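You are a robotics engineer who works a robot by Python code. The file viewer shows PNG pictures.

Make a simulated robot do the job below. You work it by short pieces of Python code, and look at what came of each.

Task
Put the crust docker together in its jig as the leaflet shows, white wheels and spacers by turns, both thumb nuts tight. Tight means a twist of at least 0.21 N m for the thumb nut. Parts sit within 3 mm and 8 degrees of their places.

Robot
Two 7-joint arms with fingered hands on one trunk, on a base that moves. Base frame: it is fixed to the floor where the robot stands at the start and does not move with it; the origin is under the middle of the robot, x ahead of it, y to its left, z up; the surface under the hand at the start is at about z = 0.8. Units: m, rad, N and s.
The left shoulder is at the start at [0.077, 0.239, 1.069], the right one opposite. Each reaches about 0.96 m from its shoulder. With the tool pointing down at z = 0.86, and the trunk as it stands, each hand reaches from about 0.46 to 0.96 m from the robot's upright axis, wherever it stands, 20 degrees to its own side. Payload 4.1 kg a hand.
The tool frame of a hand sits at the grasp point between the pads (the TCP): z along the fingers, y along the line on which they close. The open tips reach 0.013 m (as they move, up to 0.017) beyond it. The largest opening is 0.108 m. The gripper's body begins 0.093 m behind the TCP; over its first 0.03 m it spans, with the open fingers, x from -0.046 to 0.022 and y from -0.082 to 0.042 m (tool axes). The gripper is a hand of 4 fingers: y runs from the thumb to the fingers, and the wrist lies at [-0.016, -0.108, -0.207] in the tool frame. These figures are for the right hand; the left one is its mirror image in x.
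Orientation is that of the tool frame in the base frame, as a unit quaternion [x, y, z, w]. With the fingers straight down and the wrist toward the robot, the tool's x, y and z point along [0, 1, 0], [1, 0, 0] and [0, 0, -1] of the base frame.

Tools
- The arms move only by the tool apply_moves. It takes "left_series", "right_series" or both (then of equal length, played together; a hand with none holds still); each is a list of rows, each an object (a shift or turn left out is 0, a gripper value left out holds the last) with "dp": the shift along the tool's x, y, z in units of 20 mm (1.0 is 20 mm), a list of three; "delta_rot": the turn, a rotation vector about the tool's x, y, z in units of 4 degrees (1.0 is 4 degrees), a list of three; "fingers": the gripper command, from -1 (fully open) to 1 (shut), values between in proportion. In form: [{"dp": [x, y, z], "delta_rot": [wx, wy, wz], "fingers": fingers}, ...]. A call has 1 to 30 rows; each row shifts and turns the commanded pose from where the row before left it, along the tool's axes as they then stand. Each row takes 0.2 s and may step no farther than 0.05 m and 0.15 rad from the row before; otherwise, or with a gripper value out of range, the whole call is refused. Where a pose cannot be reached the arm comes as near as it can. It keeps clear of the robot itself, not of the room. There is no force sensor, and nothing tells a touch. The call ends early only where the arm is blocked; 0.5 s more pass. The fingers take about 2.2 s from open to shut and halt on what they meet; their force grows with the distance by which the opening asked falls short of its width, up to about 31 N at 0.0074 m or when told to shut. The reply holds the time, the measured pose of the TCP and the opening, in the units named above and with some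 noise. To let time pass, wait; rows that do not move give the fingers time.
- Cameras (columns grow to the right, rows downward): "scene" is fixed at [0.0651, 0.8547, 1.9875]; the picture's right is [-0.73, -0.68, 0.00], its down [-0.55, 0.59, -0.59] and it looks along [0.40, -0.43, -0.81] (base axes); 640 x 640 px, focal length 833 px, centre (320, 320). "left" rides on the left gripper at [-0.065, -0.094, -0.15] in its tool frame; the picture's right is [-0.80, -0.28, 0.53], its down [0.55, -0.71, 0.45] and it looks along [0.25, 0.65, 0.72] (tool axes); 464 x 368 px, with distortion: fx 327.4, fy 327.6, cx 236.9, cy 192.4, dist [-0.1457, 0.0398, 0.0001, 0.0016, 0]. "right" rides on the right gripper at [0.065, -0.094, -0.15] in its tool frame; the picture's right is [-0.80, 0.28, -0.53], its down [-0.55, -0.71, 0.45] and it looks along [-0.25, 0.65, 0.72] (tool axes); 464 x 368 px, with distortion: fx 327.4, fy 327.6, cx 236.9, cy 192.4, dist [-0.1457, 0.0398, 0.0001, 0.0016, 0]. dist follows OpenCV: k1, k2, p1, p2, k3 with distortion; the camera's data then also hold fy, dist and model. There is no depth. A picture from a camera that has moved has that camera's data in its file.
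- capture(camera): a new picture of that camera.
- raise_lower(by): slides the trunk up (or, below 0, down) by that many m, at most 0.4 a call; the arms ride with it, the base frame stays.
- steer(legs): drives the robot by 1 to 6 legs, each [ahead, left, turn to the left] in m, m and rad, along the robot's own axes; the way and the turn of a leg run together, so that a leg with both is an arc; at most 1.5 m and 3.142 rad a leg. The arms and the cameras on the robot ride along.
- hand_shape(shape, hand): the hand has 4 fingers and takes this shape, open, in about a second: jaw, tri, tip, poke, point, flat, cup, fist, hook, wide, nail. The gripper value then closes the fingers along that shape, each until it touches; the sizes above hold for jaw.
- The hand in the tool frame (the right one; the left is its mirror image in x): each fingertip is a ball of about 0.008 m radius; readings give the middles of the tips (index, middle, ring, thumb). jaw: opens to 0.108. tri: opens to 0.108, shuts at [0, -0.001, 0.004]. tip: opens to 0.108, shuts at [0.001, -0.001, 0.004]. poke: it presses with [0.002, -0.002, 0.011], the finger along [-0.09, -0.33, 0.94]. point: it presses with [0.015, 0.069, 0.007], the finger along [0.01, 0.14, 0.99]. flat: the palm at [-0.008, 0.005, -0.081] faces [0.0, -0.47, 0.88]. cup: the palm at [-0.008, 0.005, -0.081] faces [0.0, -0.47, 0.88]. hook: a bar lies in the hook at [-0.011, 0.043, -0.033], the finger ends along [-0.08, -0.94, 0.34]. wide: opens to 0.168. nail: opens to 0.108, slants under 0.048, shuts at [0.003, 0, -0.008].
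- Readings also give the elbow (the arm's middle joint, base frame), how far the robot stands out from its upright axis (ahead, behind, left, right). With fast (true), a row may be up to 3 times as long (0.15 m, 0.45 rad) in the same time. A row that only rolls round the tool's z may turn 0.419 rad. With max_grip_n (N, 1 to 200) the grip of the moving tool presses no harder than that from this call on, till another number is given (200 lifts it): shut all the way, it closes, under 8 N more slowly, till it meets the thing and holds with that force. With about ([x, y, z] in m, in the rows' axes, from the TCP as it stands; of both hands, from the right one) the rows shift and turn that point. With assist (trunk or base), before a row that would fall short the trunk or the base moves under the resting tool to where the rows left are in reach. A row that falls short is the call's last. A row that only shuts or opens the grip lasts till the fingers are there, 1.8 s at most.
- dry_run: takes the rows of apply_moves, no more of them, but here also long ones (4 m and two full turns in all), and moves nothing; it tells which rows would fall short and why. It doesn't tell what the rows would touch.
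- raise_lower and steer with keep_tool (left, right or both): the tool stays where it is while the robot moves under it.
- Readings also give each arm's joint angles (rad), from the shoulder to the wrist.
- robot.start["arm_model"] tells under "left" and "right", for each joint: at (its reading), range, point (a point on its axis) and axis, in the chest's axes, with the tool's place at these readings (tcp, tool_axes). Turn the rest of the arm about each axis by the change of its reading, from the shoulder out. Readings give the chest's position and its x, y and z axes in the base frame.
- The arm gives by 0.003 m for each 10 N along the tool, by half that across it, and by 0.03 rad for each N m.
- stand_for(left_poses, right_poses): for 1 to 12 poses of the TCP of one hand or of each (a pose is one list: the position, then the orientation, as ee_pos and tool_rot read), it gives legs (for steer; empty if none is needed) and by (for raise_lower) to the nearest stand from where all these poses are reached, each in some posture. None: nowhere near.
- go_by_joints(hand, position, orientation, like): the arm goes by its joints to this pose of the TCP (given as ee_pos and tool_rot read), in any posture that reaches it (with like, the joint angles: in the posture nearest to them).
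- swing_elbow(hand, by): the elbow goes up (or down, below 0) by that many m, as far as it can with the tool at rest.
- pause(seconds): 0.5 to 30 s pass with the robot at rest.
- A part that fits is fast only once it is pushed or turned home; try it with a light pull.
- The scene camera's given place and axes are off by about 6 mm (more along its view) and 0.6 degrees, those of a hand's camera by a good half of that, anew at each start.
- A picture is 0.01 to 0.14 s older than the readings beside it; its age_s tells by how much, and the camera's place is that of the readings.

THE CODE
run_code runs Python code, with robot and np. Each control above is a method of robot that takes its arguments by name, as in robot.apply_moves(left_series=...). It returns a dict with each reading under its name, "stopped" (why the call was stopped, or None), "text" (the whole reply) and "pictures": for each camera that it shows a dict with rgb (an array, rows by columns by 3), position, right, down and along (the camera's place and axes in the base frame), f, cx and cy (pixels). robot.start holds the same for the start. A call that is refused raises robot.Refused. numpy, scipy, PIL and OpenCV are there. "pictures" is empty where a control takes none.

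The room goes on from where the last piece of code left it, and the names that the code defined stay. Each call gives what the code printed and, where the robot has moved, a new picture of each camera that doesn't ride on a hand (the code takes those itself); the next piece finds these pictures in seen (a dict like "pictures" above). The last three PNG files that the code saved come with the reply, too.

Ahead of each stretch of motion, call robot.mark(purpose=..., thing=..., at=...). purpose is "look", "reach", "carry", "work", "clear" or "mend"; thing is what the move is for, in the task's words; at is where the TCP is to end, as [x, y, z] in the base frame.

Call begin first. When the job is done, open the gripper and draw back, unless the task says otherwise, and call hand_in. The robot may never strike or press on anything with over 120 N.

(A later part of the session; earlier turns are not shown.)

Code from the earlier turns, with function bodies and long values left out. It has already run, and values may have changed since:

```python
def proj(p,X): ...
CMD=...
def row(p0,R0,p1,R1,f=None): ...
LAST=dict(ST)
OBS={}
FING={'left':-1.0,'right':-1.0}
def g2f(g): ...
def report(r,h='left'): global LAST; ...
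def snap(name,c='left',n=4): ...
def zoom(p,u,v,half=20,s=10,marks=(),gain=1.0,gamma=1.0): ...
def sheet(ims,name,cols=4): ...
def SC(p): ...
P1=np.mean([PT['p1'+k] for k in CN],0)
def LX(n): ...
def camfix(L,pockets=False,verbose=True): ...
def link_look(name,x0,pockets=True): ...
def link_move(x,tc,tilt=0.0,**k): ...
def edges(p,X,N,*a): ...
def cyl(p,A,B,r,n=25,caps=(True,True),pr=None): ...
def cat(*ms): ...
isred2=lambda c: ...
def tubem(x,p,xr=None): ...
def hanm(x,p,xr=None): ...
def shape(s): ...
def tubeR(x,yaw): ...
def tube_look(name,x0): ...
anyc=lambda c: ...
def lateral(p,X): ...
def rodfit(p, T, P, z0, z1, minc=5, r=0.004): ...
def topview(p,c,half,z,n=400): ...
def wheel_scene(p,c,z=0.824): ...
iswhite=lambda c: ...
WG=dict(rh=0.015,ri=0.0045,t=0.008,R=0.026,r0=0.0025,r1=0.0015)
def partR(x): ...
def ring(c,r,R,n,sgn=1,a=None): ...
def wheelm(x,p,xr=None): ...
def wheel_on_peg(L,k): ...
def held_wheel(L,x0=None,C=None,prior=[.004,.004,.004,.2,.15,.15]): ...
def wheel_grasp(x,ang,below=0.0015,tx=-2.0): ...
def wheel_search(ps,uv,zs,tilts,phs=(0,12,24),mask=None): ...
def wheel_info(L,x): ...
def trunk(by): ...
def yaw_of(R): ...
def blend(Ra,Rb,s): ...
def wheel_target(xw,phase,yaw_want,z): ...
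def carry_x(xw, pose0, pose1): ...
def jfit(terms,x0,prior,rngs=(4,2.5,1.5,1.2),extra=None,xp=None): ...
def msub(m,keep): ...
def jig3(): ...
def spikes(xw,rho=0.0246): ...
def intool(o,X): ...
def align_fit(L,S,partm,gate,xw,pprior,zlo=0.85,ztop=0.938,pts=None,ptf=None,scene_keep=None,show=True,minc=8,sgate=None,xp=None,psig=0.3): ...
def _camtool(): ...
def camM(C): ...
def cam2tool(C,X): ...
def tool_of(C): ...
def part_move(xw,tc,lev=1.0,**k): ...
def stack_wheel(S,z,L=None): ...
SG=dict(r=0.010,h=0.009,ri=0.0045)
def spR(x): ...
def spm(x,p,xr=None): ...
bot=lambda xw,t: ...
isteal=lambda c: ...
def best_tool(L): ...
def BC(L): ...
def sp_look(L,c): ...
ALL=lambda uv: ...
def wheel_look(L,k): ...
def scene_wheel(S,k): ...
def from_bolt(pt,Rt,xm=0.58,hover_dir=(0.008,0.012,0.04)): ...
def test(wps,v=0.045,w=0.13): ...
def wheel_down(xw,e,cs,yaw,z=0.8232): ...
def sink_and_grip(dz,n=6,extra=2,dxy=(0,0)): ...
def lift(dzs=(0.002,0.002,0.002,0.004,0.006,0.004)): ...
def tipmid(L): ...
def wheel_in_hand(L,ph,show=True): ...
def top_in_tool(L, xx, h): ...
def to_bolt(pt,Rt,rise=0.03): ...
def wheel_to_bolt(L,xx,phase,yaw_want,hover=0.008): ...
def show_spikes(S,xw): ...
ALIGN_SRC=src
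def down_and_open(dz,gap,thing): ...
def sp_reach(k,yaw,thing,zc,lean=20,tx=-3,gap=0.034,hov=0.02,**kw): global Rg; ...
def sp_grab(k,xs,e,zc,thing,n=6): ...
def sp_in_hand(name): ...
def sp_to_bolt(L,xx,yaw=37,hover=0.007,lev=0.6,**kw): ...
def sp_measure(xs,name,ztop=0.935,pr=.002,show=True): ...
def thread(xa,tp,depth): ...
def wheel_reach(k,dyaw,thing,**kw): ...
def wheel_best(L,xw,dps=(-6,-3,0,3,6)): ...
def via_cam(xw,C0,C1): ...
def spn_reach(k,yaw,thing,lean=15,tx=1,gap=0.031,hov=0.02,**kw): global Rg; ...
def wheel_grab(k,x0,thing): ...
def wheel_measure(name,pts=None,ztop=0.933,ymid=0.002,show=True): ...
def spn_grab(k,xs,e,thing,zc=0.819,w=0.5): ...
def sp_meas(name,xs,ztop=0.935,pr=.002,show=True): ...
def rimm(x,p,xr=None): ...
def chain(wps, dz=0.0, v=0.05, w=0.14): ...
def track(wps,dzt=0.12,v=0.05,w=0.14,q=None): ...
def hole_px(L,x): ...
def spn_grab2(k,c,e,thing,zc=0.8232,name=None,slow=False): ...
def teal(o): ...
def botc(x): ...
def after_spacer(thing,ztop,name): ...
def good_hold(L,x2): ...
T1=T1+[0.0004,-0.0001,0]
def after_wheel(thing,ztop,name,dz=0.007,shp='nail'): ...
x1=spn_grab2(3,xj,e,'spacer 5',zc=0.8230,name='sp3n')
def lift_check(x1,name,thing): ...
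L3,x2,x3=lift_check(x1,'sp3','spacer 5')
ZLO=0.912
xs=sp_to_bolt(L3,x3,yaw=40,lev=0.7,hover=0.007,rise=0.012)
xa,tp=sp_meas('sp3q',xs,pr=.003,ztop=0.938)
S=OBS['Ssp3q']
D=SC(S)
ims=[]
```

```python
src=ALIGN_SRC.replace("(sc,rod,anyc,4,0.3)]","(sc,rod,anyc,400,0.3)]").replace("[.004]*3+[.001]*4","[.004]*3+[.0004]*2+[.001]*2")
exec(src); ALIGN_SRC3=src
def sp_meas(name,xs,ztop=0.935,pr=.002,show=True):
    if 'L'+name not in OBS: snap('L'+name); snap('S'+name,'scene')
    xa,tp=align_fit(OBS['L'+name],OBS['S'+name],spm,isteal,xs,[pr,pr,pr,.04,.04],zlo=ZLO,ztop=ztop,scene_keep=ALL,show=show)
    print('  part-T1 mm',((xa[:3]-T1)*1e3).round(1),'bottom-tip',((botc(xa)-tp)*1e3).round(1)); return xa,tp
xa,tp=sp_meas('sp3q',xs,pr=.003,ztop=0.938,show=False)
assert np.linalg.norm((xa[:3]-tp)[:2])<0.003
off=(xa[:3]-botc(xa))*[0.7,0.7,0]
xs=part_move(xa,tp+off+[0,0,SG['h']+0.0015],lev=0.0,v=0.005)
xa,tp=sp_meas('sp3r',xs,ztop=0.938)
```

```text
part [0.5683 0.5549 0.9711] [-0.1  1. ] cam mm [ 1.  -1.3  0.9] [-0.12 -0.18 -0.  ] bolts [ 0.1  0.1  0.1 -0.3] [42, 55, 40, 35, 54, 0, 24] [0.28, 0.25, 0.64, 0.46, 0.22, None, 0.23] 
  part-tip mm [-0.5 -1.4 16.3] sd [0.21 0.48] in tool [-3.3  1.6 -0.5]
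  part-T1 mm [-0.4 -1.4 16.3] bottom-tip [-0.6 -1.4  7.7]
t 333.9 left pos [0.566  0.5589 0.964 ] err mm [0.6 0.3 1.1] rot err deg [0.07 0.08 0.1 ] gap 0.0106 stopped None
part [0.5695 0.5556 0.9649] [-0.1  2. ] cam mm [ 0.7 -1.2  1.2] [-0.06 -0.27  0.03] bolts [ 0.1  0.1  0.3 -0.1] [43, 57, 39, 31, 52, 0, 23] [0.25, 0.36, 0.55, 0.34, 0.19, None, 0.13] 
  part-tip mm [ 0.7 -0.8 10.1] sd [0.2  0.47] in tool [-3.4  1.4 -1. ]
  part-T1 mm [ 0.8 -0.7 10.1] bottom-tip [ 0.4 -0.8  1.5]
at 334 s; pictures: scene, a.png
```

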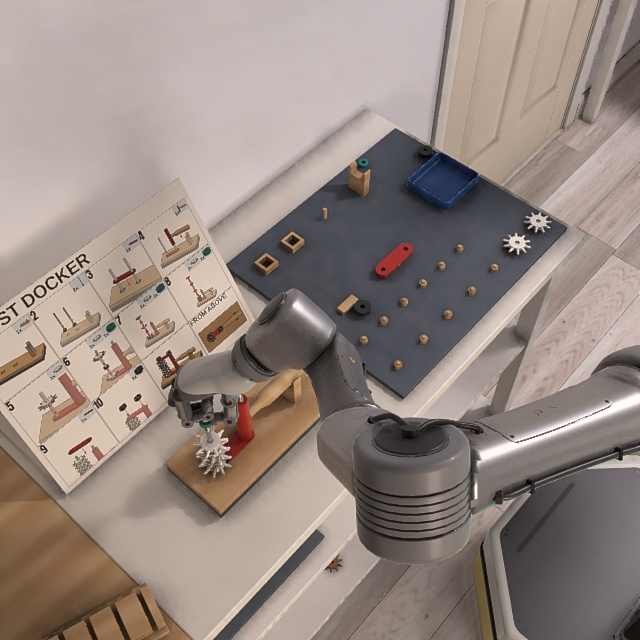

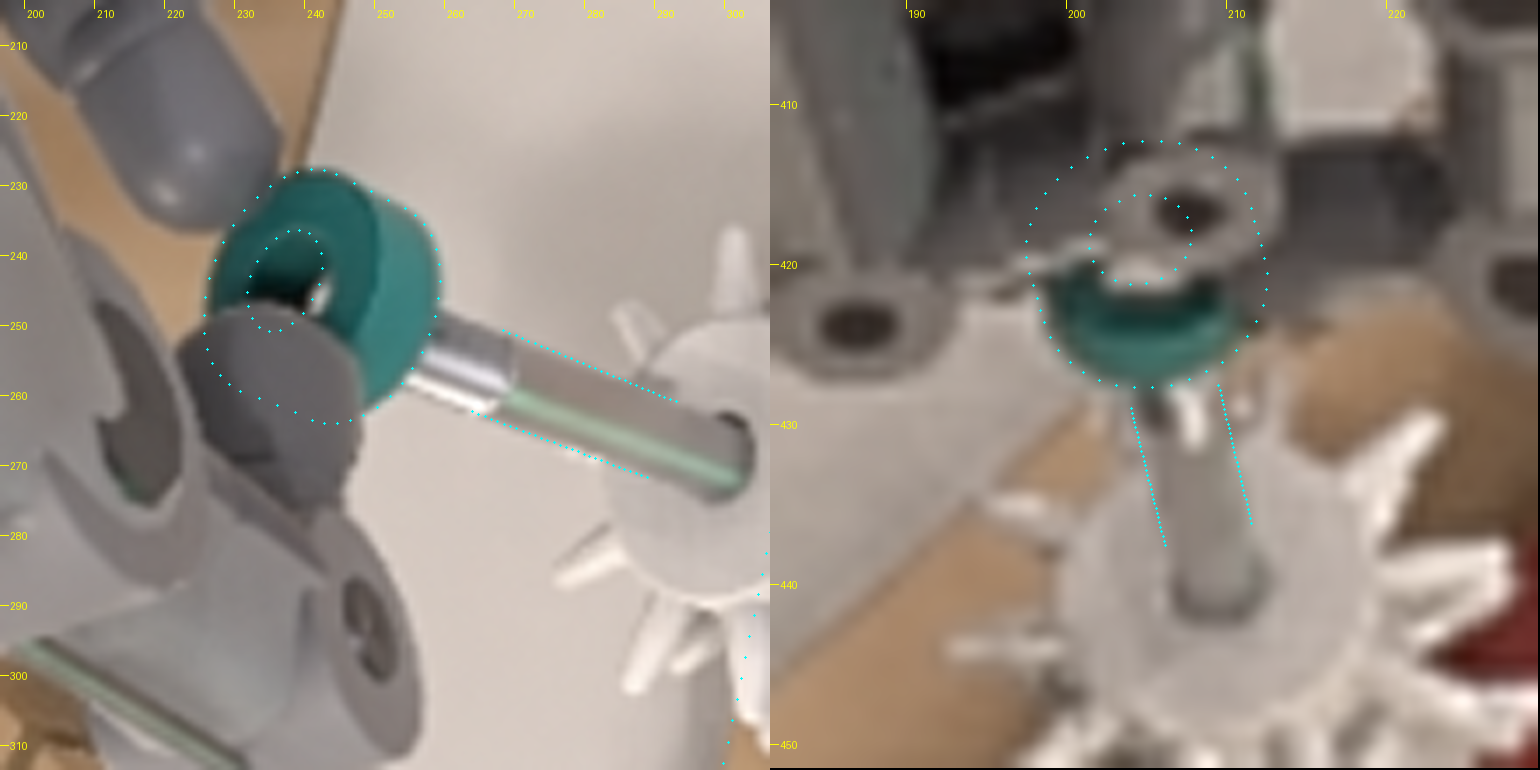

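```python
def arc(o):
    t=teal(o); out=[]
    m=np.clip((t-0.0)/0.16,0,1)[415:431,194:217]; rows=m.sum(1); vb=415+np.max(np.nonzero(rows>2)[0])
    for v in range(vb-4,vb+1):
        r=m[v-415]; out.append((v,round(float((r*np.arange(194,217)).sum()/r.sum()),2),round(float(r.sum()),1)))
    return out
for nm in('Ss5','Ssp4d','Ssp1d','Ssp2r','Ssp3q','Ssp3r'): print(nm,arc(OBS[nm]))
sheet([zoom(OBS[nm],205,424,11,20,gamma=.8) for nm in('Ssp4d','Ssp1d','Ssp2r','Ssp3r')],'a.png')
```

```text
Ss5 [(424, 205.6, 11.3), (425, 205.43, 10.4), (426, 205.33, 9.1), (427, 205.45, 7.4), (428, 205.72, 3.2)]
Ssp4d [(423, 205.77, 12.2), (424, 205.76, 11.1), (425, 205.69, 10.2), (426, 205.53, 8.6), (427, 205.76, 5.8)]
Ssp1d [(423, 205.02, 12.1), (424, 205.2, 11.5), (425, 205.29, 10.5), (426, 205.13, 9.1), (427, 205.06, 6.7)]
Ssp2r [(423, 204.72, 9.9), (424, 205.26, 11.6), (425, 205.11, 10.6), (426, 204.99, 9.4), (427, 204.99, 6.8)]
Ssp3q [(421, 205.6, 11.7), (422, 205.65, 11.1), (423, 205.46, 10.3), (424, 205.42, 8.6), (425, 205.35, 5.8)]
Ssp3r [(423, 205.11, 11.4), (424, 205.26, 11.1), (425, 205.15, 10.1), (426, 205.05, 8.3), (427, 204.96, 5.2)]
at 334 s; pictures: a.png
```

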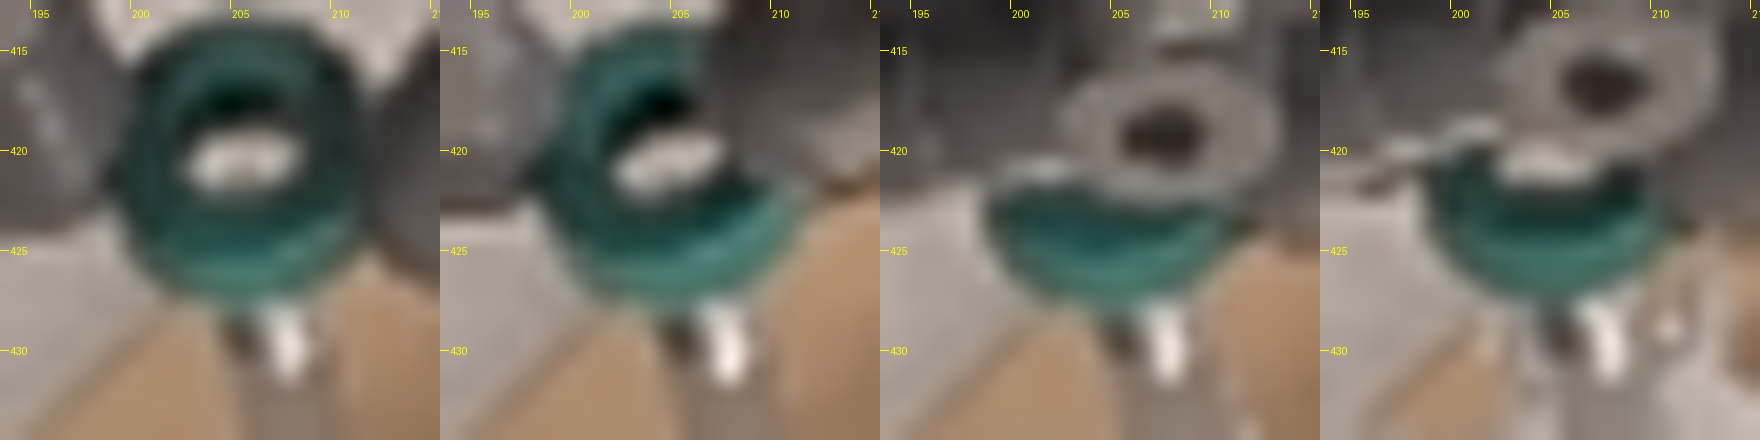

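```python
xs=thread(xa,xa[:3]+[-0.00055,0.0002,0],0.013)
xa,tp=sp_meas('sp3s',xs,ztop=0.928)
```

```text
t 335.2 left pos [0.5637 0.5586 0.95  ] err mm [-1.2 -0.2  0.1] rot err deg [0.07 0.08 0.1 ] gap 0.0106 stopped None
  tips [-0.0037, 0.0135, -0.0068] [-0.001, -0.013, -0.0094]
part [0.5685 0.5559 0.9519] [-0.5  2. ] cam mm [ 0.6 -0.8  1.2] [-0.02 -0.23  0.03] bolts [ 0.2  0.1  0.3 -0.2] [37, 59, 39, 28, 54, 0, 23] [0.15, 0.17, 0.67, 0.27, 0.16, None, 0.13] 
  part-tip mm [-0.4 -0.5 -2.9] sd [0.21 0.46] in tool [-3.5  1.2 -1.3]
  part-T1 mm [-0.2 -0.4 -2.9] bottom-tip [ -0.7  -0.6 -11.5]
at 335 s; pictures: scene, a.png
```

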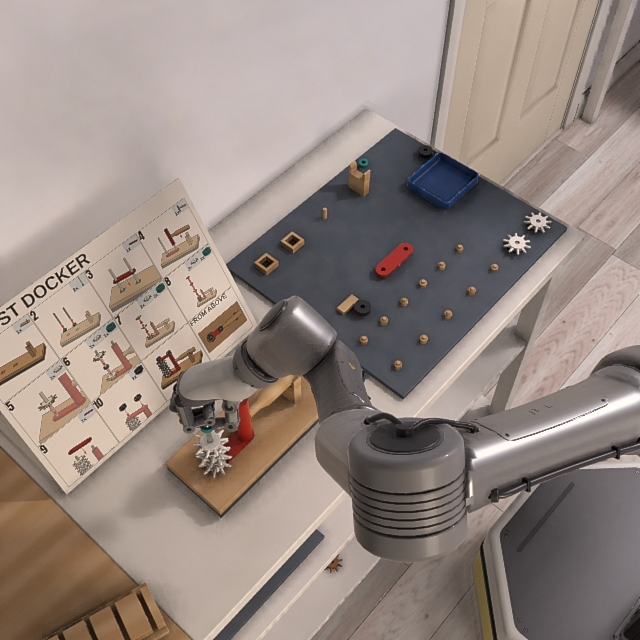

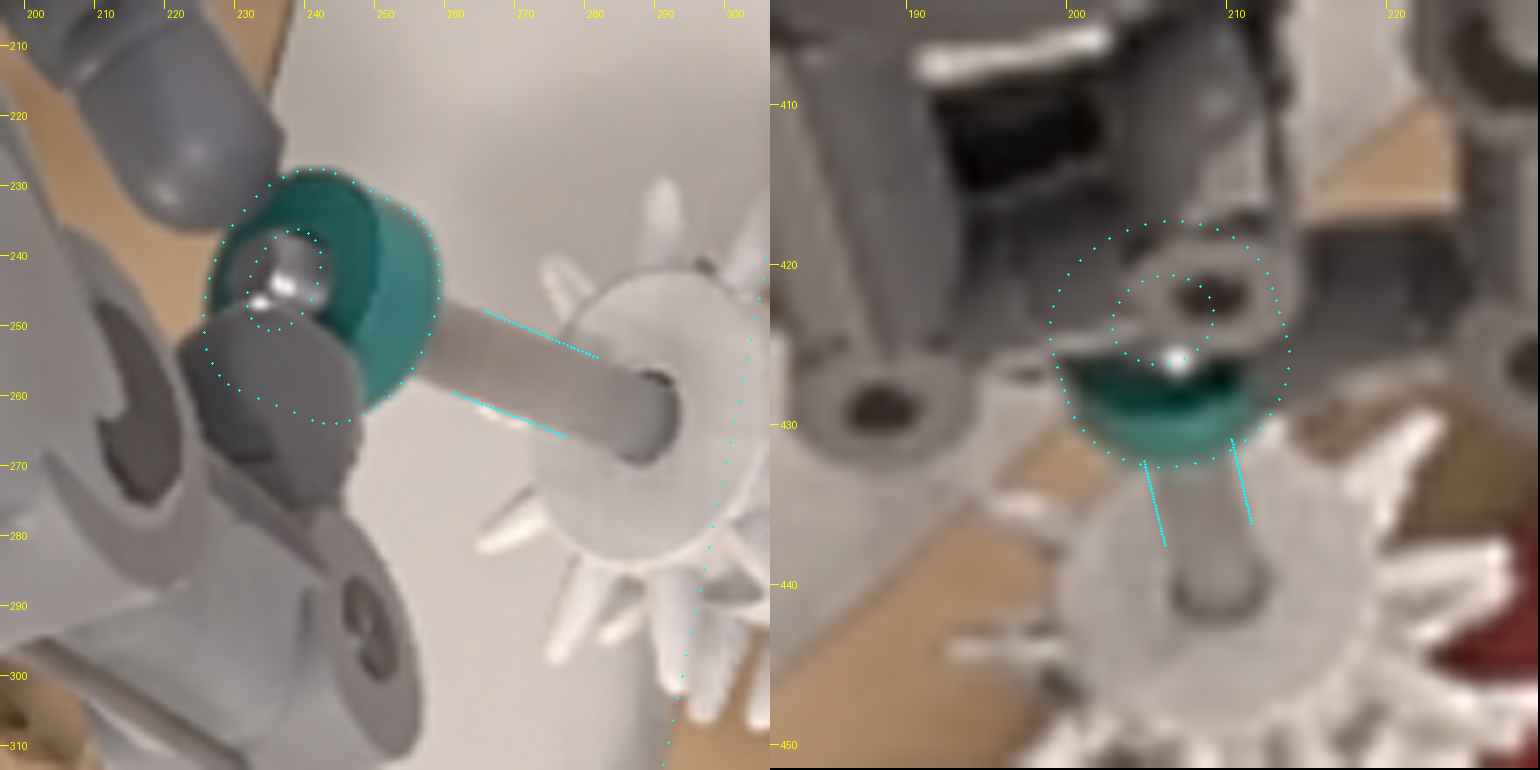

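```python
after_spacer('spacer 5',0.9115,'sp3t')
x0=wheel_reach(2,-18,'white wheel 6')
```

```text
t 336.1 left pos [0.5636 0.5584 0.9502] err mm [-1.3 -0.4  0.3] rot err deg [0.18 0.04 0.09] gap 0.1061 stopped None
spacer top [0.5682 0.5563 0.9121] 0.21 [56]
t 341.5 left pos [ 0.4904 -0.1284  0.8413] err mm [ 2.4 -0.1  0.3] rot err deg [ 0.11 -0.04  0.29] gap 0.0512 stopped None
wheel [ 0.4884 -0.1276  0.826 ] -14.9 0.13 [136] cmd-best [-2.  -0.  -0.3]
[1.534, 0.4, -1.904, 2.066, 0.466, -1.107, 1.876]
t 342.6 left pos [ 0.4889 -0.1289  0.8243] err mm [2.8 0.2 1.5] rot err deg [ 0.11 -0.04  0.34] gap 0.0512 stopped None
[[0.0005, 0.0331, 0.0046], [0.0089, -0.0042, -0.0515], [0.0272, -0.0083, -0.0595], [0.0028, -0.0339, 0.0025]]
wheel [ 0.4882 -0.1281  0.826 ] -14.8 0.13 [129] cmd-best [-1.6 -0.  -1.1]
mid [ 0.4882 -0.1281  0.8223] normal [-0.  0.  1.] tips in wheel frame [array([ 32.6, -10.2,  -2. ]), array([-30.5,  12.4,  -1.1])]
low spikes [[0.4644, -0.1218, 0.8223], [0.4726, -0.1091, 0.8223], [0.4652, -0.137, 0.8223]]
at 343 s; pictures: scene, b.png, a.png
```

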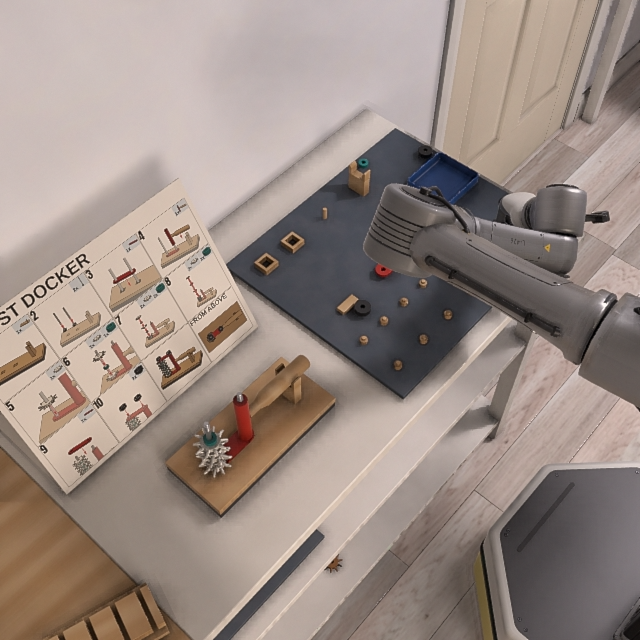

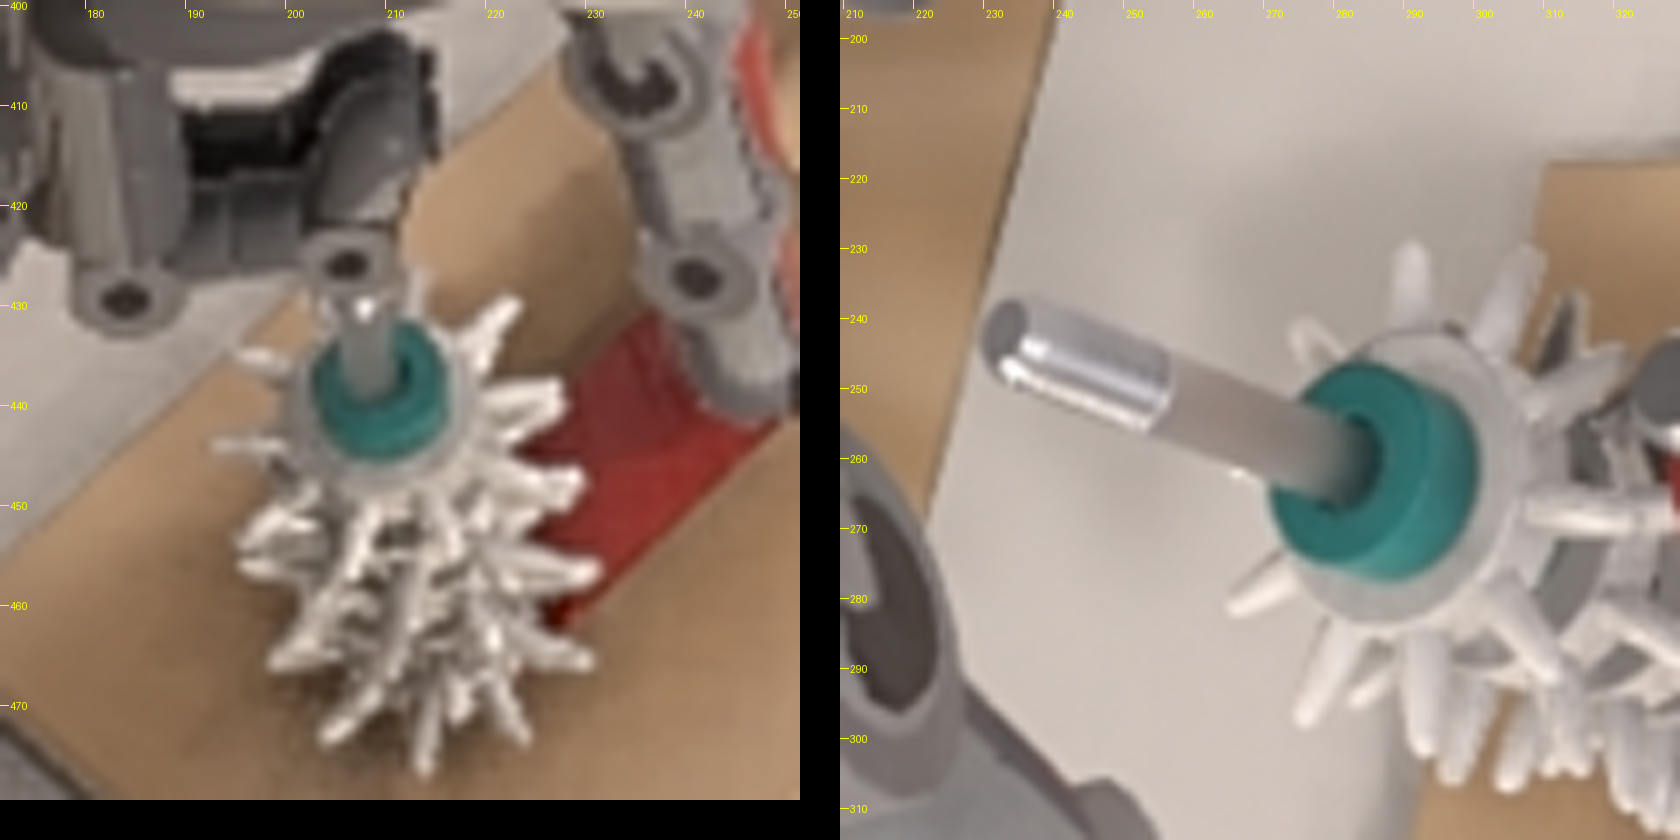

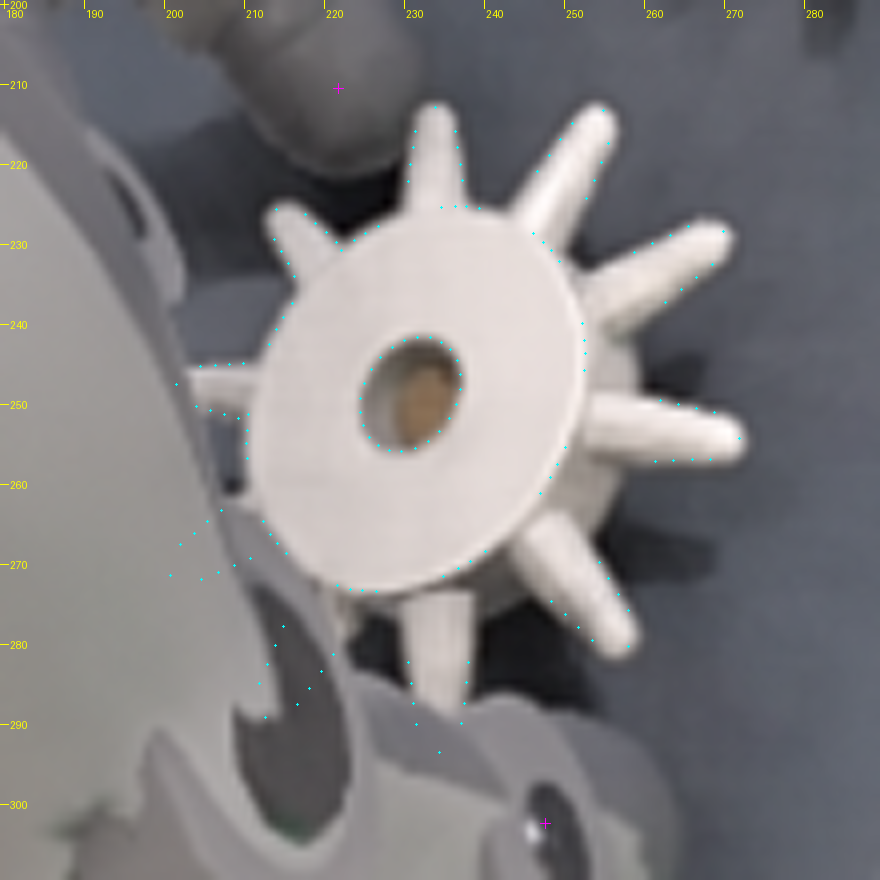

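```python
def wheel_grab(k,x0,thing,dz=0.0):
    p0,R0=CMD['left']; p=p0-[0,0,dz]; rows=([row(p0,R0,p,R0,None)] if dz else [])+[{'fingers':g2f(0.016)},{},{}]
    r=robot.apply_moves(left_series=rows,max_grip_n=6); CMD['left']=[p,R0]; FING['left']=g2f(0.016); report(r); print('  tips',r['left_fingertips'][0],r['left_fingertips'][3])
    robot.mark(purpose='carry',thing=thing,at=[0.568,0.556,0.945])
    lift()
    L=snap('Lw%dd'%k); return L,wheel_in_hand(L,np.degrees(x0[3]))
L,x2=wheel_grab(2,x0,'white wheel 6',dz=0.0005)
assert good_hold(L,x2)
HELD=(x2.copy(),BC(L)); ET1=np.array([-0.0008,-0.0012,0.0008])
xw=wheel_to_bolt(L,x2,4,30,hover=0.007)
ZLO=0.916
xa,tp=wheel_measure('w2e',ztop=0.936)
```

```text
t 344.5 left pos [ 0.4889 -0.1289  0.8241] err mm [2.8 0.2 1.8] rot err deg [0.   0.16 0.34] gap 0.0295 stopped None
  tips [0.0007, 0.0224, 0.0048] [0.0014, -0.0267, 0.0032]
t 346.2 left pos [ 0.4893 -0.1298  0.8429] err mm [ 3.2 -0.7  0.6] rot err deg [-0.05  0.    0.34] gap 0.0286 stopped None
  tips [0.0007, 0.0224, 0.0048] [0.0014, -0.025, 0.0035]
held [ 0.4881 -0.1289  0.8475] [-17.    0.9  -1.1] 0.11 [110] mid in tool [ 0.7 -0.4 -0.8] tipmid [ 1.  -1.3  4.2] normal in tool [-0.02  0.01 -1.  ]
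yaw 24.147743545409426 Xt [-0.     -0.0013 -0.0058]
t 351.2 left pos [0.5697 0.5565 0.9624] err mm [ 0.5  1.  -1.8] rot err deg [ 0.18 -0.14  0.36] gap 0.0285 stopped None
part [0.5695 0.5576 0.9684] [40.1  0.2  0.4] cam mm [ 1.1 -0.7  0.6] [-0.12 -0.09  0.08] bolts [-0.1  0.1  0.  -0.4] [105, 58, 21, 31, 72, 0] [0.48, 0.21, 0.33, 0.27, 0.18, None] [-0.]
  part-tip mm [ 0.9  1.3 13.6] sd [0.43 0.63] in tool [ 1.2  0.8 -3.8]
  part-T1 mm [ 0.8  1.3 13.6] tipmid -0.0013000000000000008
[[206.9, 434.5], [196.0, 434.1], [216.5, 429.2], [188.1, 428.0]]
at 351 s; pictures: scene, a.png, b.png
```

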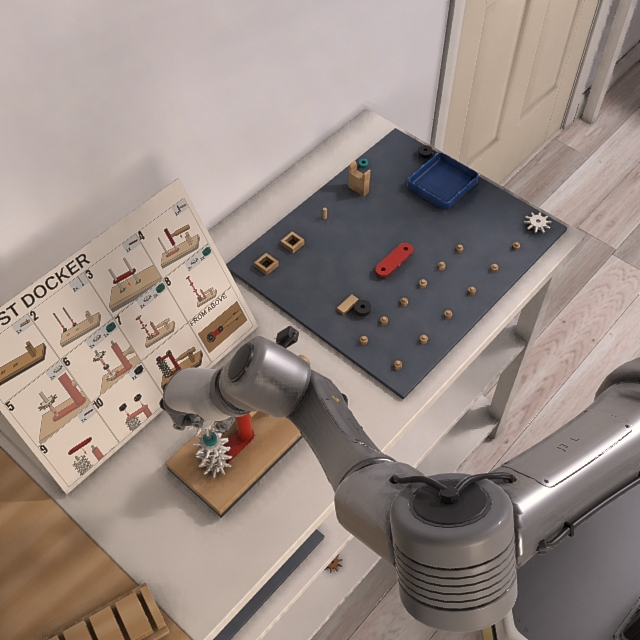

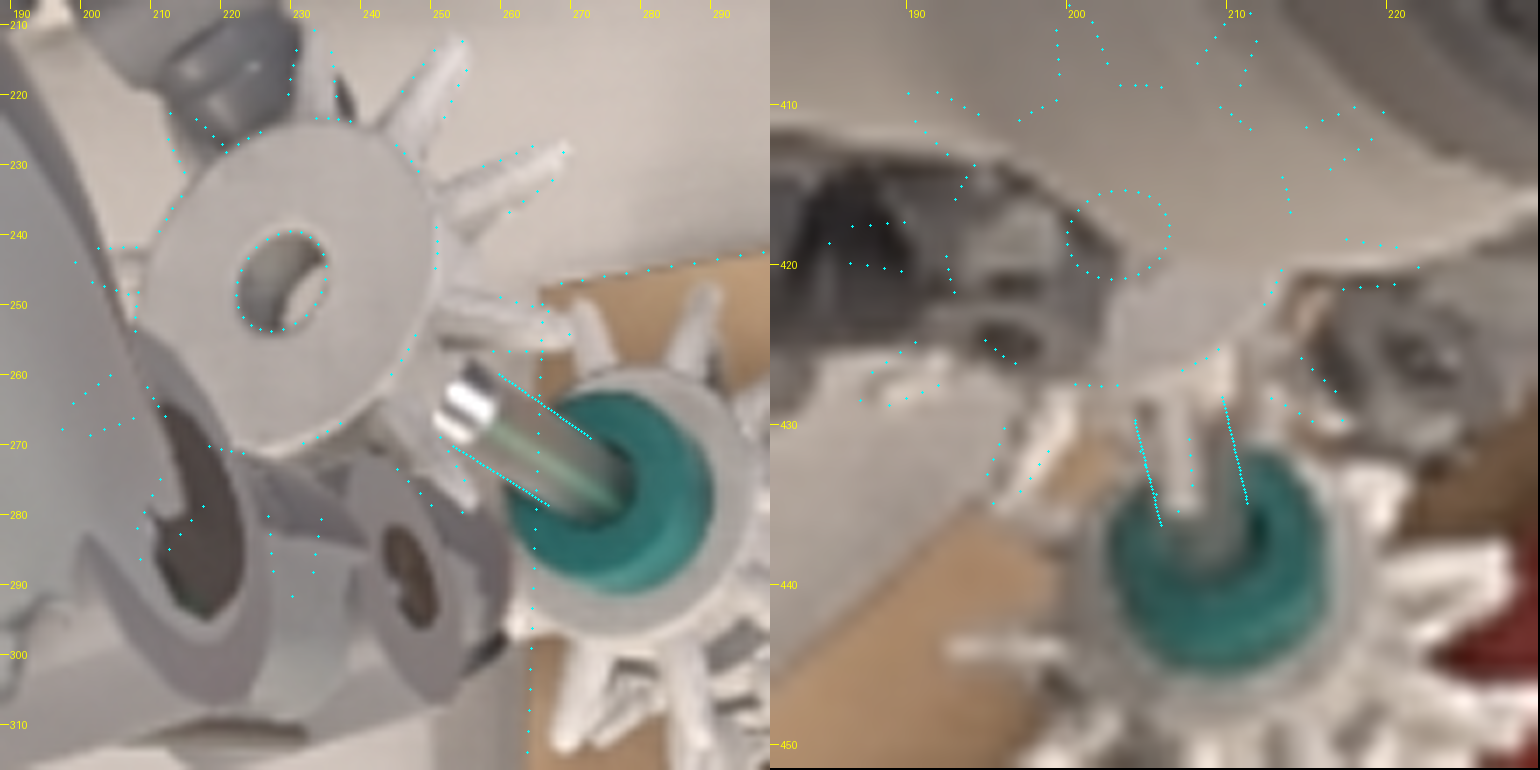

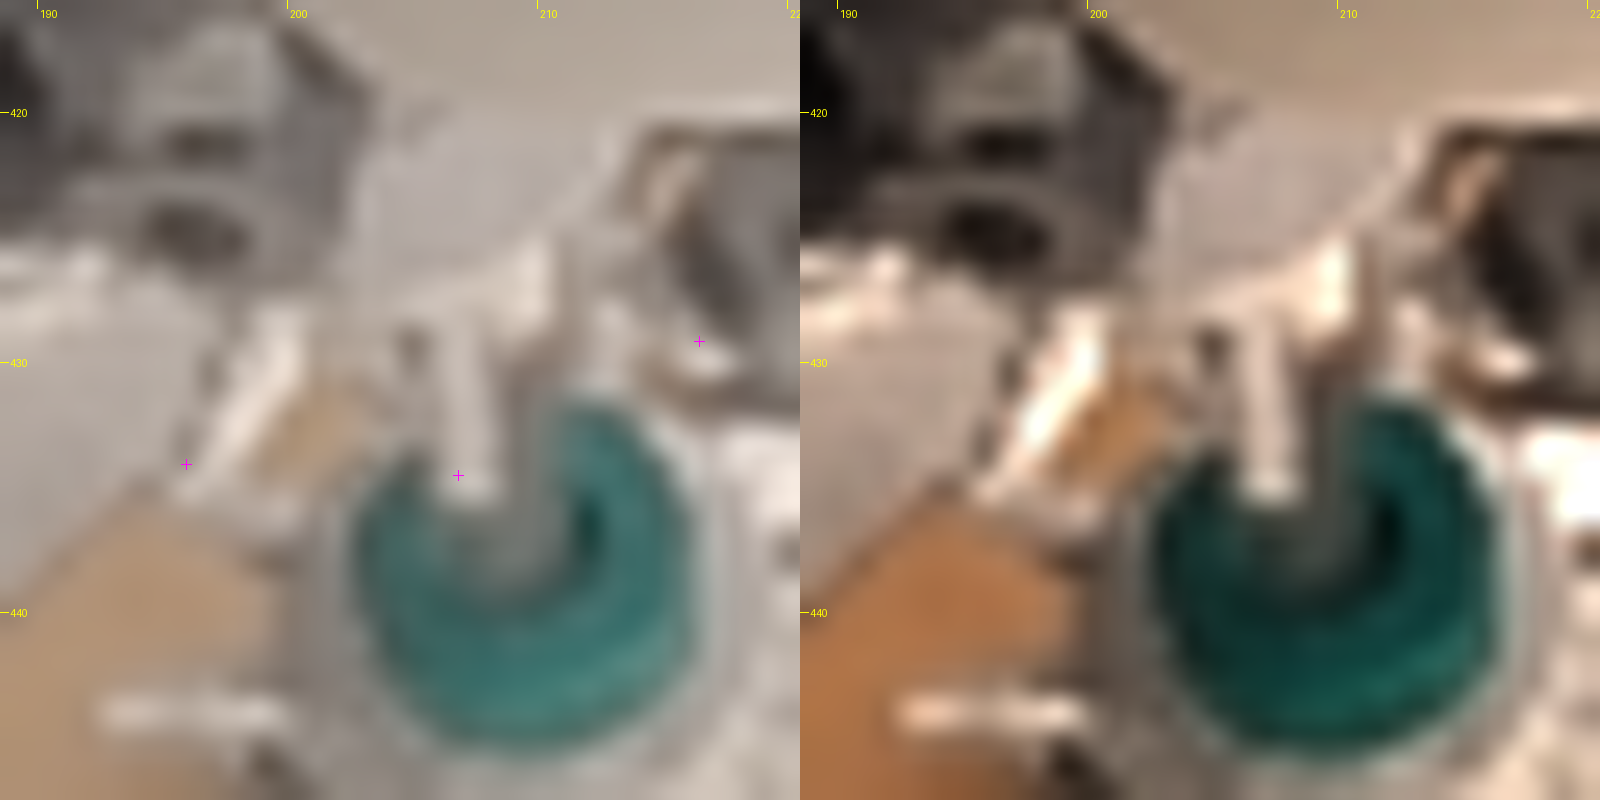

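```python
import inspect
xb,tp=wheel_measure('w2e',pts=[(196.6,434.3),(207.2,434.8)],ztop=0.936,show=True)
print(xb,tp,(xb[:3]-tp)*1000)
```

```text
part [0.5691 0.5574 0.9684] [40.2  0.   0.2] cam mm [ 0.8 -0.7  0.2] [-0.04 -0.21  0.13] bolts [-0.2  0.2 -0.3 -0.5] [104, 58, 22, 31, 72, 0] [0.46, 0.2, 0.32, 0.25, 0.18, None] [-0.3 -0.1  0.  -0.2]
  part-tip mm [ 0.6  0.9 13.6] sd [0.3  0.41] in tool [ 1.   0.5 -4.2]
  part-T1 mm [ 0.4  1.1 13.6] tipmid -0.0013000000000000008
[[207.2, 434.6], [196.3, 434.2], [216.8, 429.3], [188.4, 428.2]]
[0.5691 0.5574 0.9684 0.7015 0.0007 0.004 ] [0.5685 0.5565 0.9548] [ 0.6404  0.9358 13.5641]
at 351 s; pictures: a.png, b.png
```

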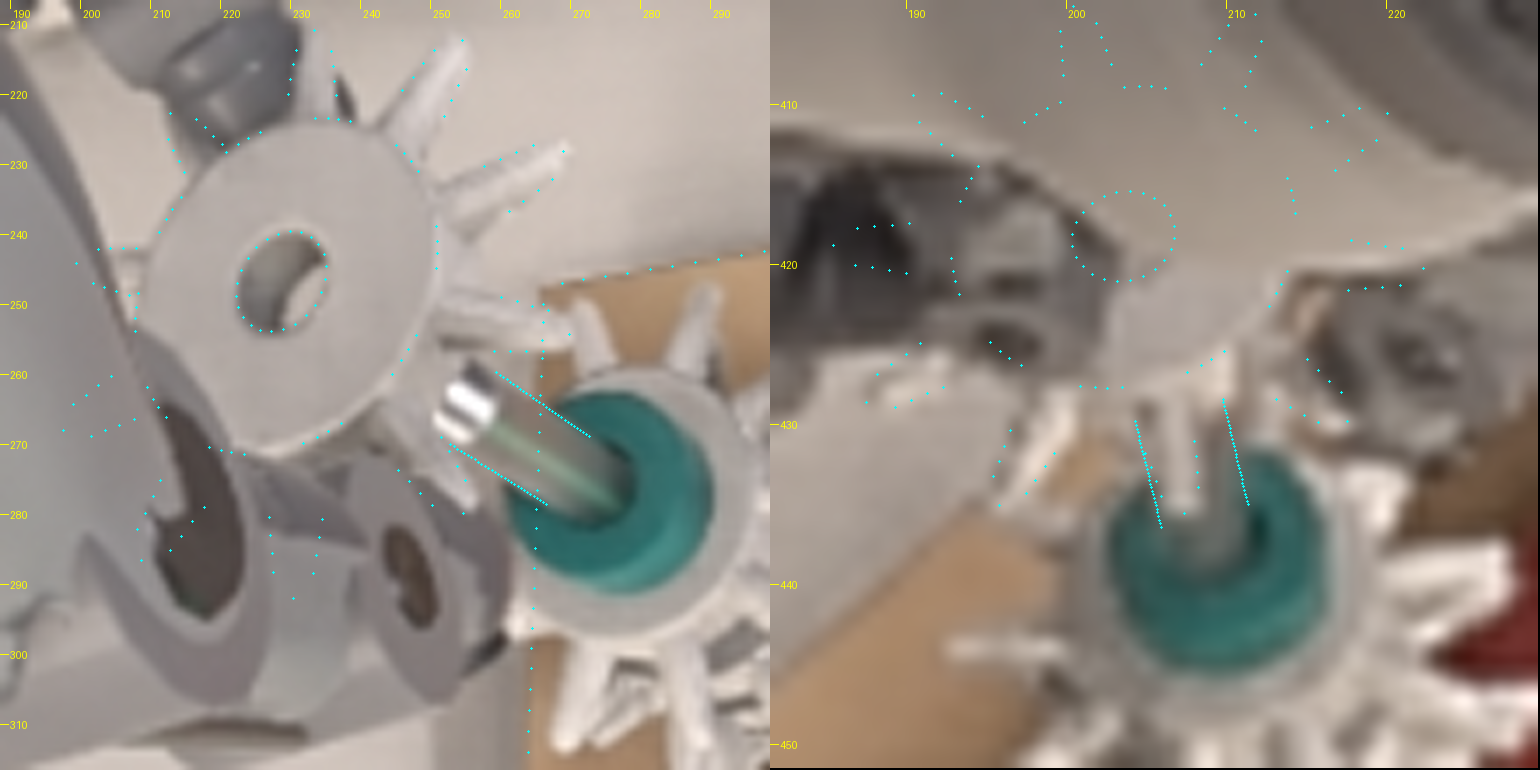

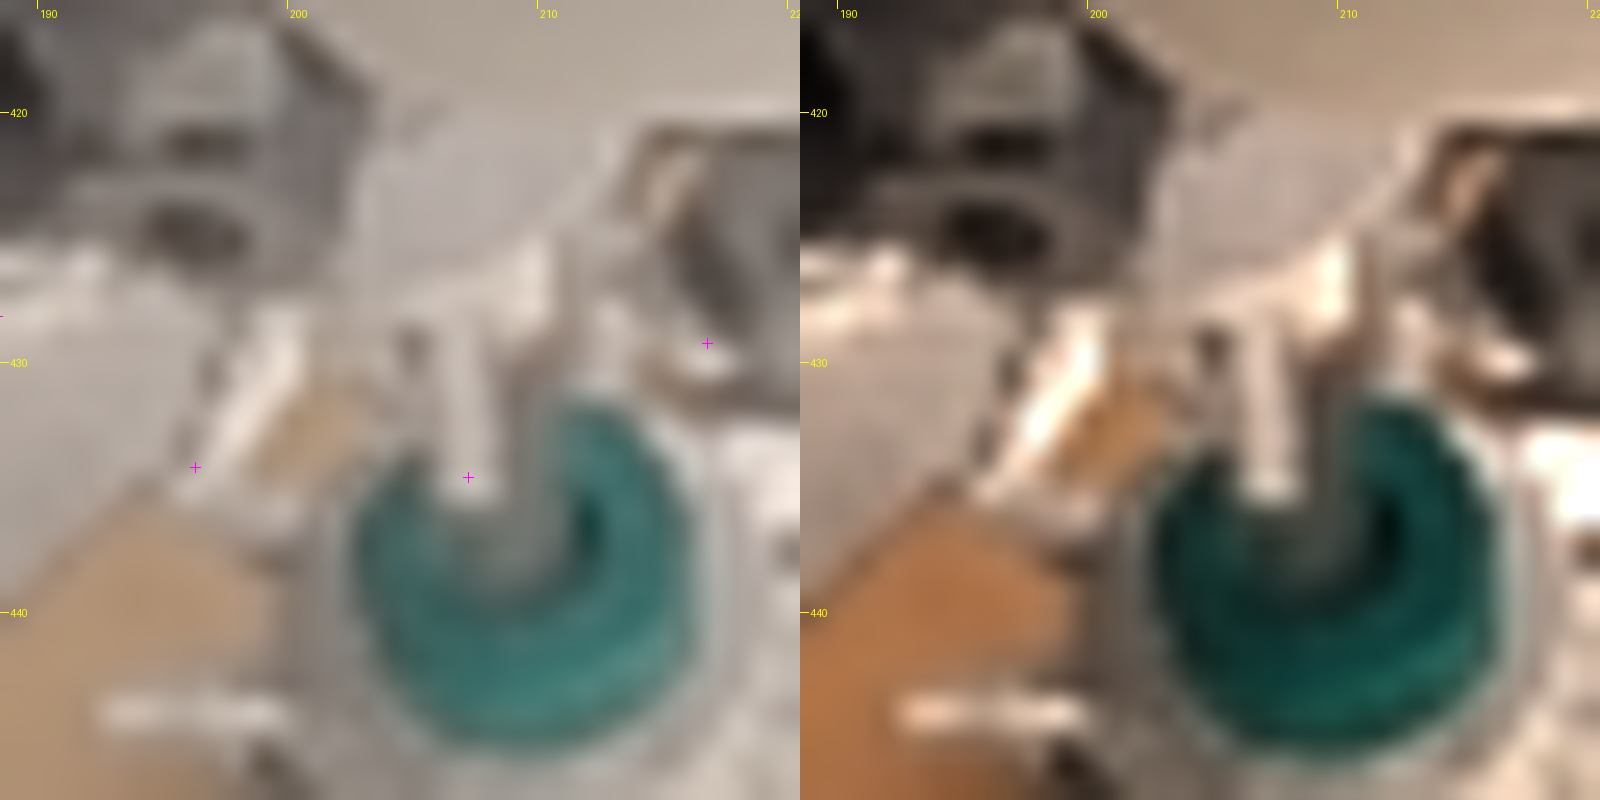

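```python
L=OBS['Lw2e']; ym=cam2tool(align_fit.C,xb[:3]-partR(xb)[:,2]*0.004)[1]-tipmid(L)[1]; print(ym)
robot.mark(purpose='carry',thing='white wheel 6',at=[0.568,0.556,0.93])
xx=part_move(xb,tp+[0,0,WG['t']+0.002],lev=0.0,v=0.005)
xa,tp=wheel_measure('w2f',ymid=ym,ztop=0.936)
```

```text
0.0017208425465064289
t 352.0 left pos [0.5687 0.5549 0.9598] err mm [ 0.2  0.3 -0.2] rot err deg [ 0.18 -0.14  0.36] gap 0.0285 stopped None
part [0.5694 0.5566 0.9648] [40.3  0.3  0.1] cam mm [ 1.  -0.8  0.9] [-0.17  0.    0.2 ] bolts [-0.1  0.1 -0.2 -0.4] [105, 55, 31, 30, 69, 0] [0.35, 0.29, 0.35, 0.13, 0.26, None] [-0.]
  part-tip mm [ 0.8  0.2 10. ] sd [0.42 0.62] in tool [ 0.9  0.5 -4.1]
  part-T1 mm [ 0.7  0.3 10. ] tipmid -0.0013000000000000008
[[207.9, 435.3], [197.0, 434.9], [217.4, 430.0], [189.1, 428.8]]
at 352 s; pictures: scene, a.png, b.png
```

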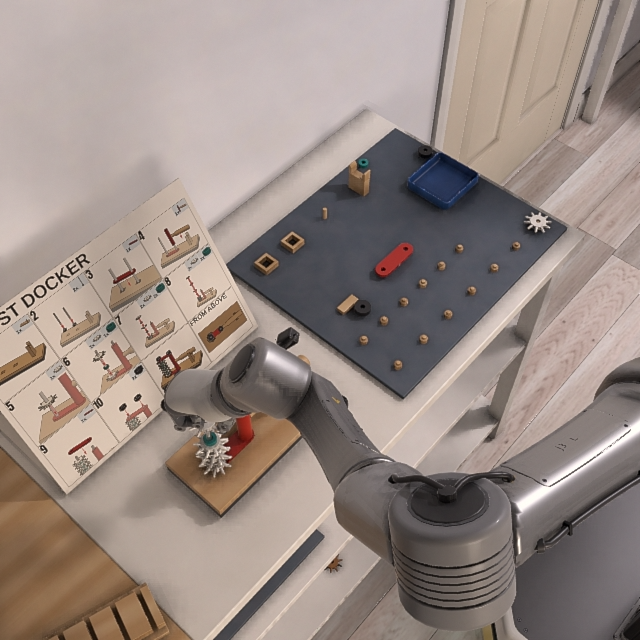

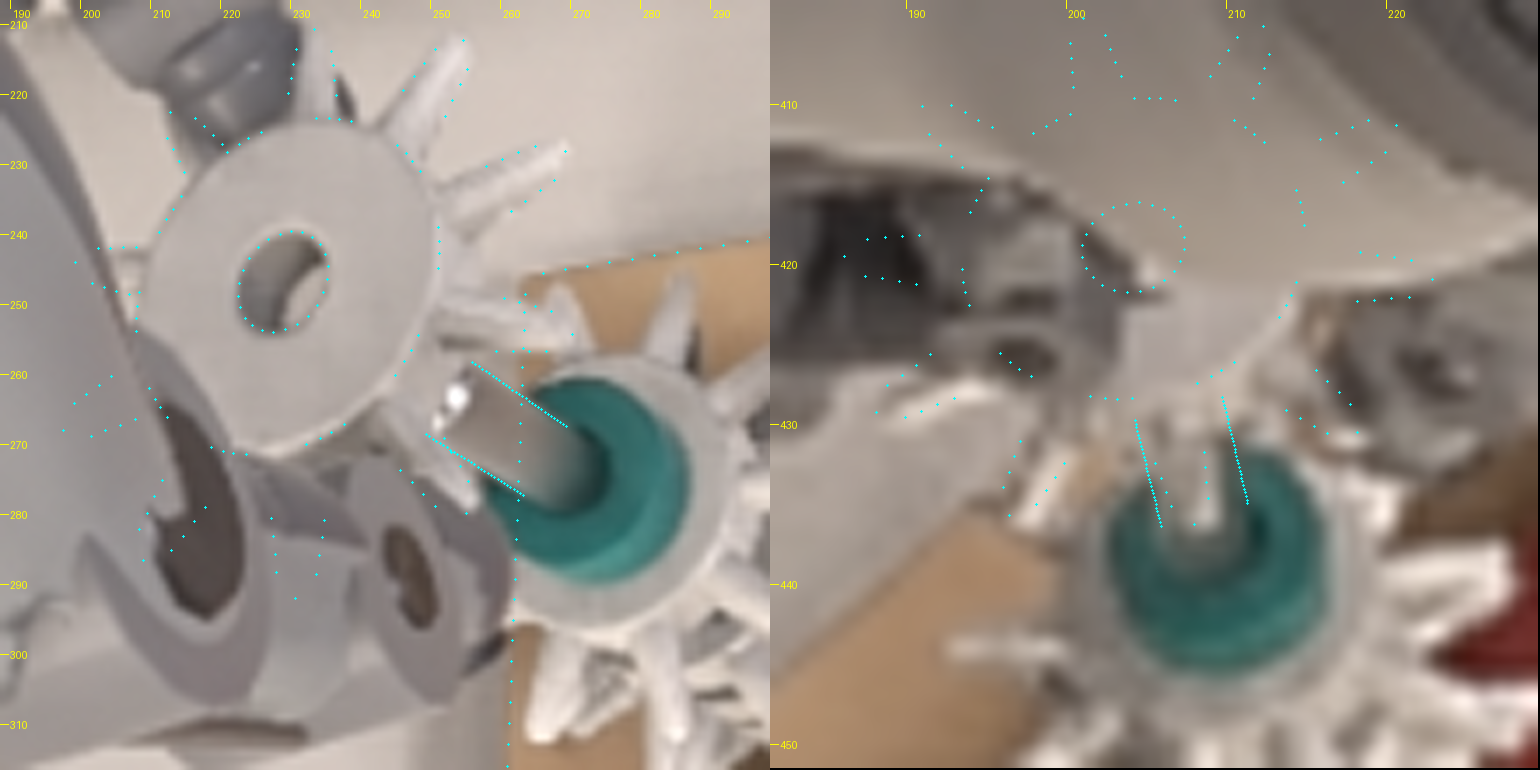

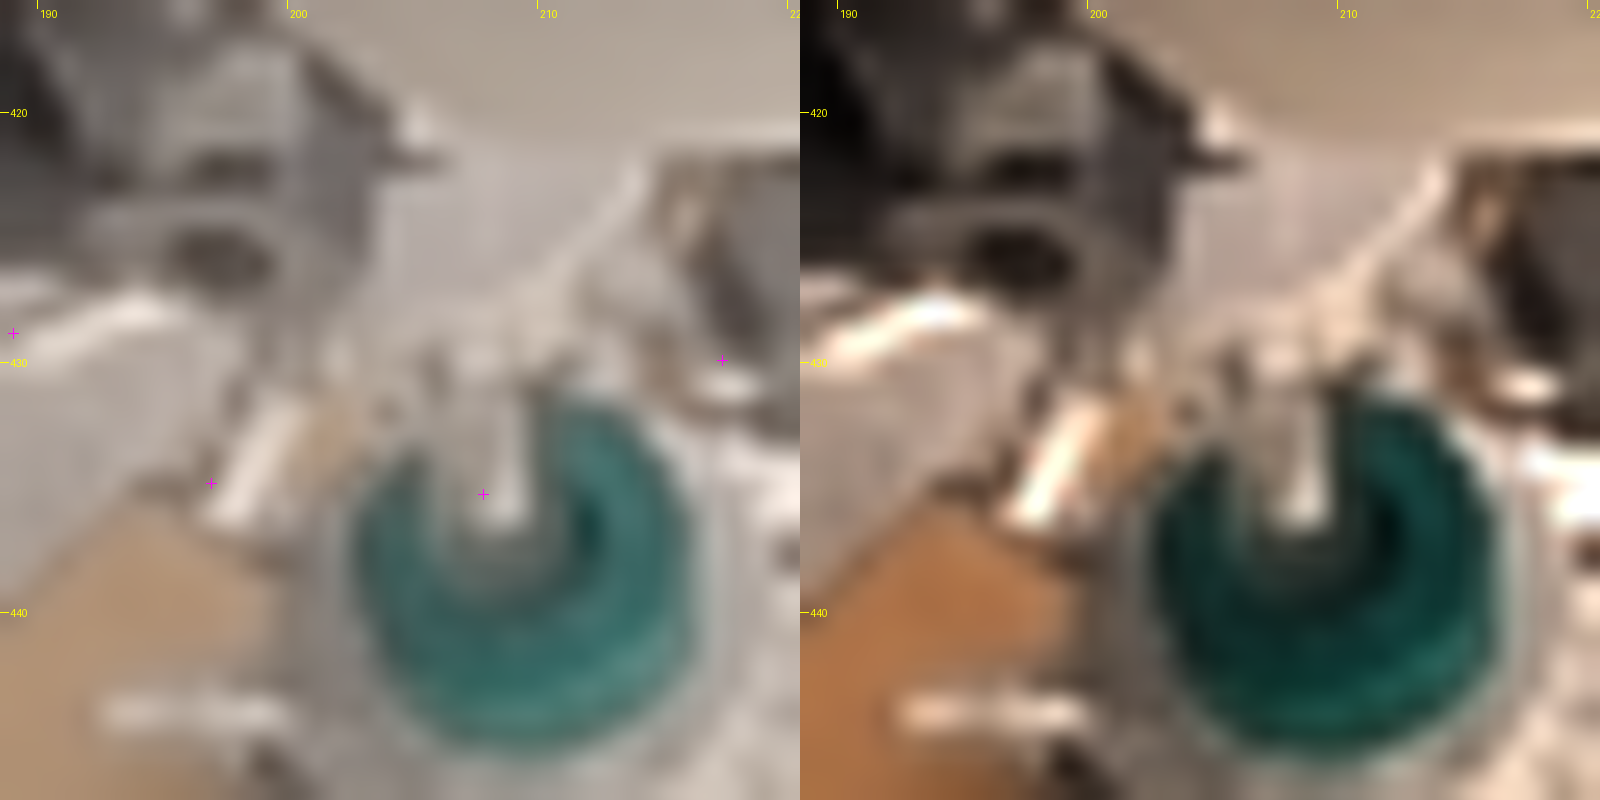

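```python
xb,tp=wheel_measure('w2f',pts=[(197.5,435.7),(208.4,436.1)],ztop=0.936,show=False)
print('ym',cam2tool(align_fit.C,xb[:3]-partR(xb)[:,2]*0.004)[1]-tipmid(OBS['Lw2f'])[1])
xm_=0.5*(xa+xb); print((xm_[:3]-tp)*1e3)
if np.linalg.norm((xm_-np.r_[tp,0,0,0])[:2])<0.0013:
    xx=thread(xm_,tp,0.016)
    L=snap('Lw2g'); S=snap('Sw2g','scene'); x3=wheel_in_hand(L,np.degrees(xx[3]))
    sheet([zoom(S,208,430,30,13,gamma=.8),zoom(L,245,255,55,7,gamma=.8)],'b.png')
```

```text
part [0.569  0.5567 0.9641] [40.5 -0.2 -0.5] cam mm [ 0.6 -0.7  0.2] [-0.05 -0.19  0.32] bolts [-0.4  0.3 -0.7 -0.5] [103, 57, 31, 31, 69, 0] [0.37, 0.33, 0.31, 0.14, 0.29, None] [-0.2 -0.2 -0.2 -0.2]
  part-tip mm [0.6 0.1 9.3] sd [0.3  0.41] in tool [ 1.   0.5 -3.9]
  part-T1 mm [0.3 0.4 9.3] tipmid -0.0013000000000000008
ym 0.0017495041430348104
[0.8656 0.021  9.6558]
t 353.7 left pos [0.5674 0.5553 0.9465] err mm [-0.3  0.7  2.5] rot err deg [ 0.18 -0.14  0.36] gap 0.0284 stopped None
  tips [0.0007, 0.0224, 0.0048] [0.0014, -0.025, 0.0035]
held [0.5675 0.5559 0.9501] [40.1 -0.2 -1.2] 0.27 [91] mid in tool [ 0.7  0.2 -1. ] tipmid [ 1.  -1.3  4.2] normal in tool [-0.01 -0.   -1.  ]
at 354 s; pictures: scene, b.png
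```

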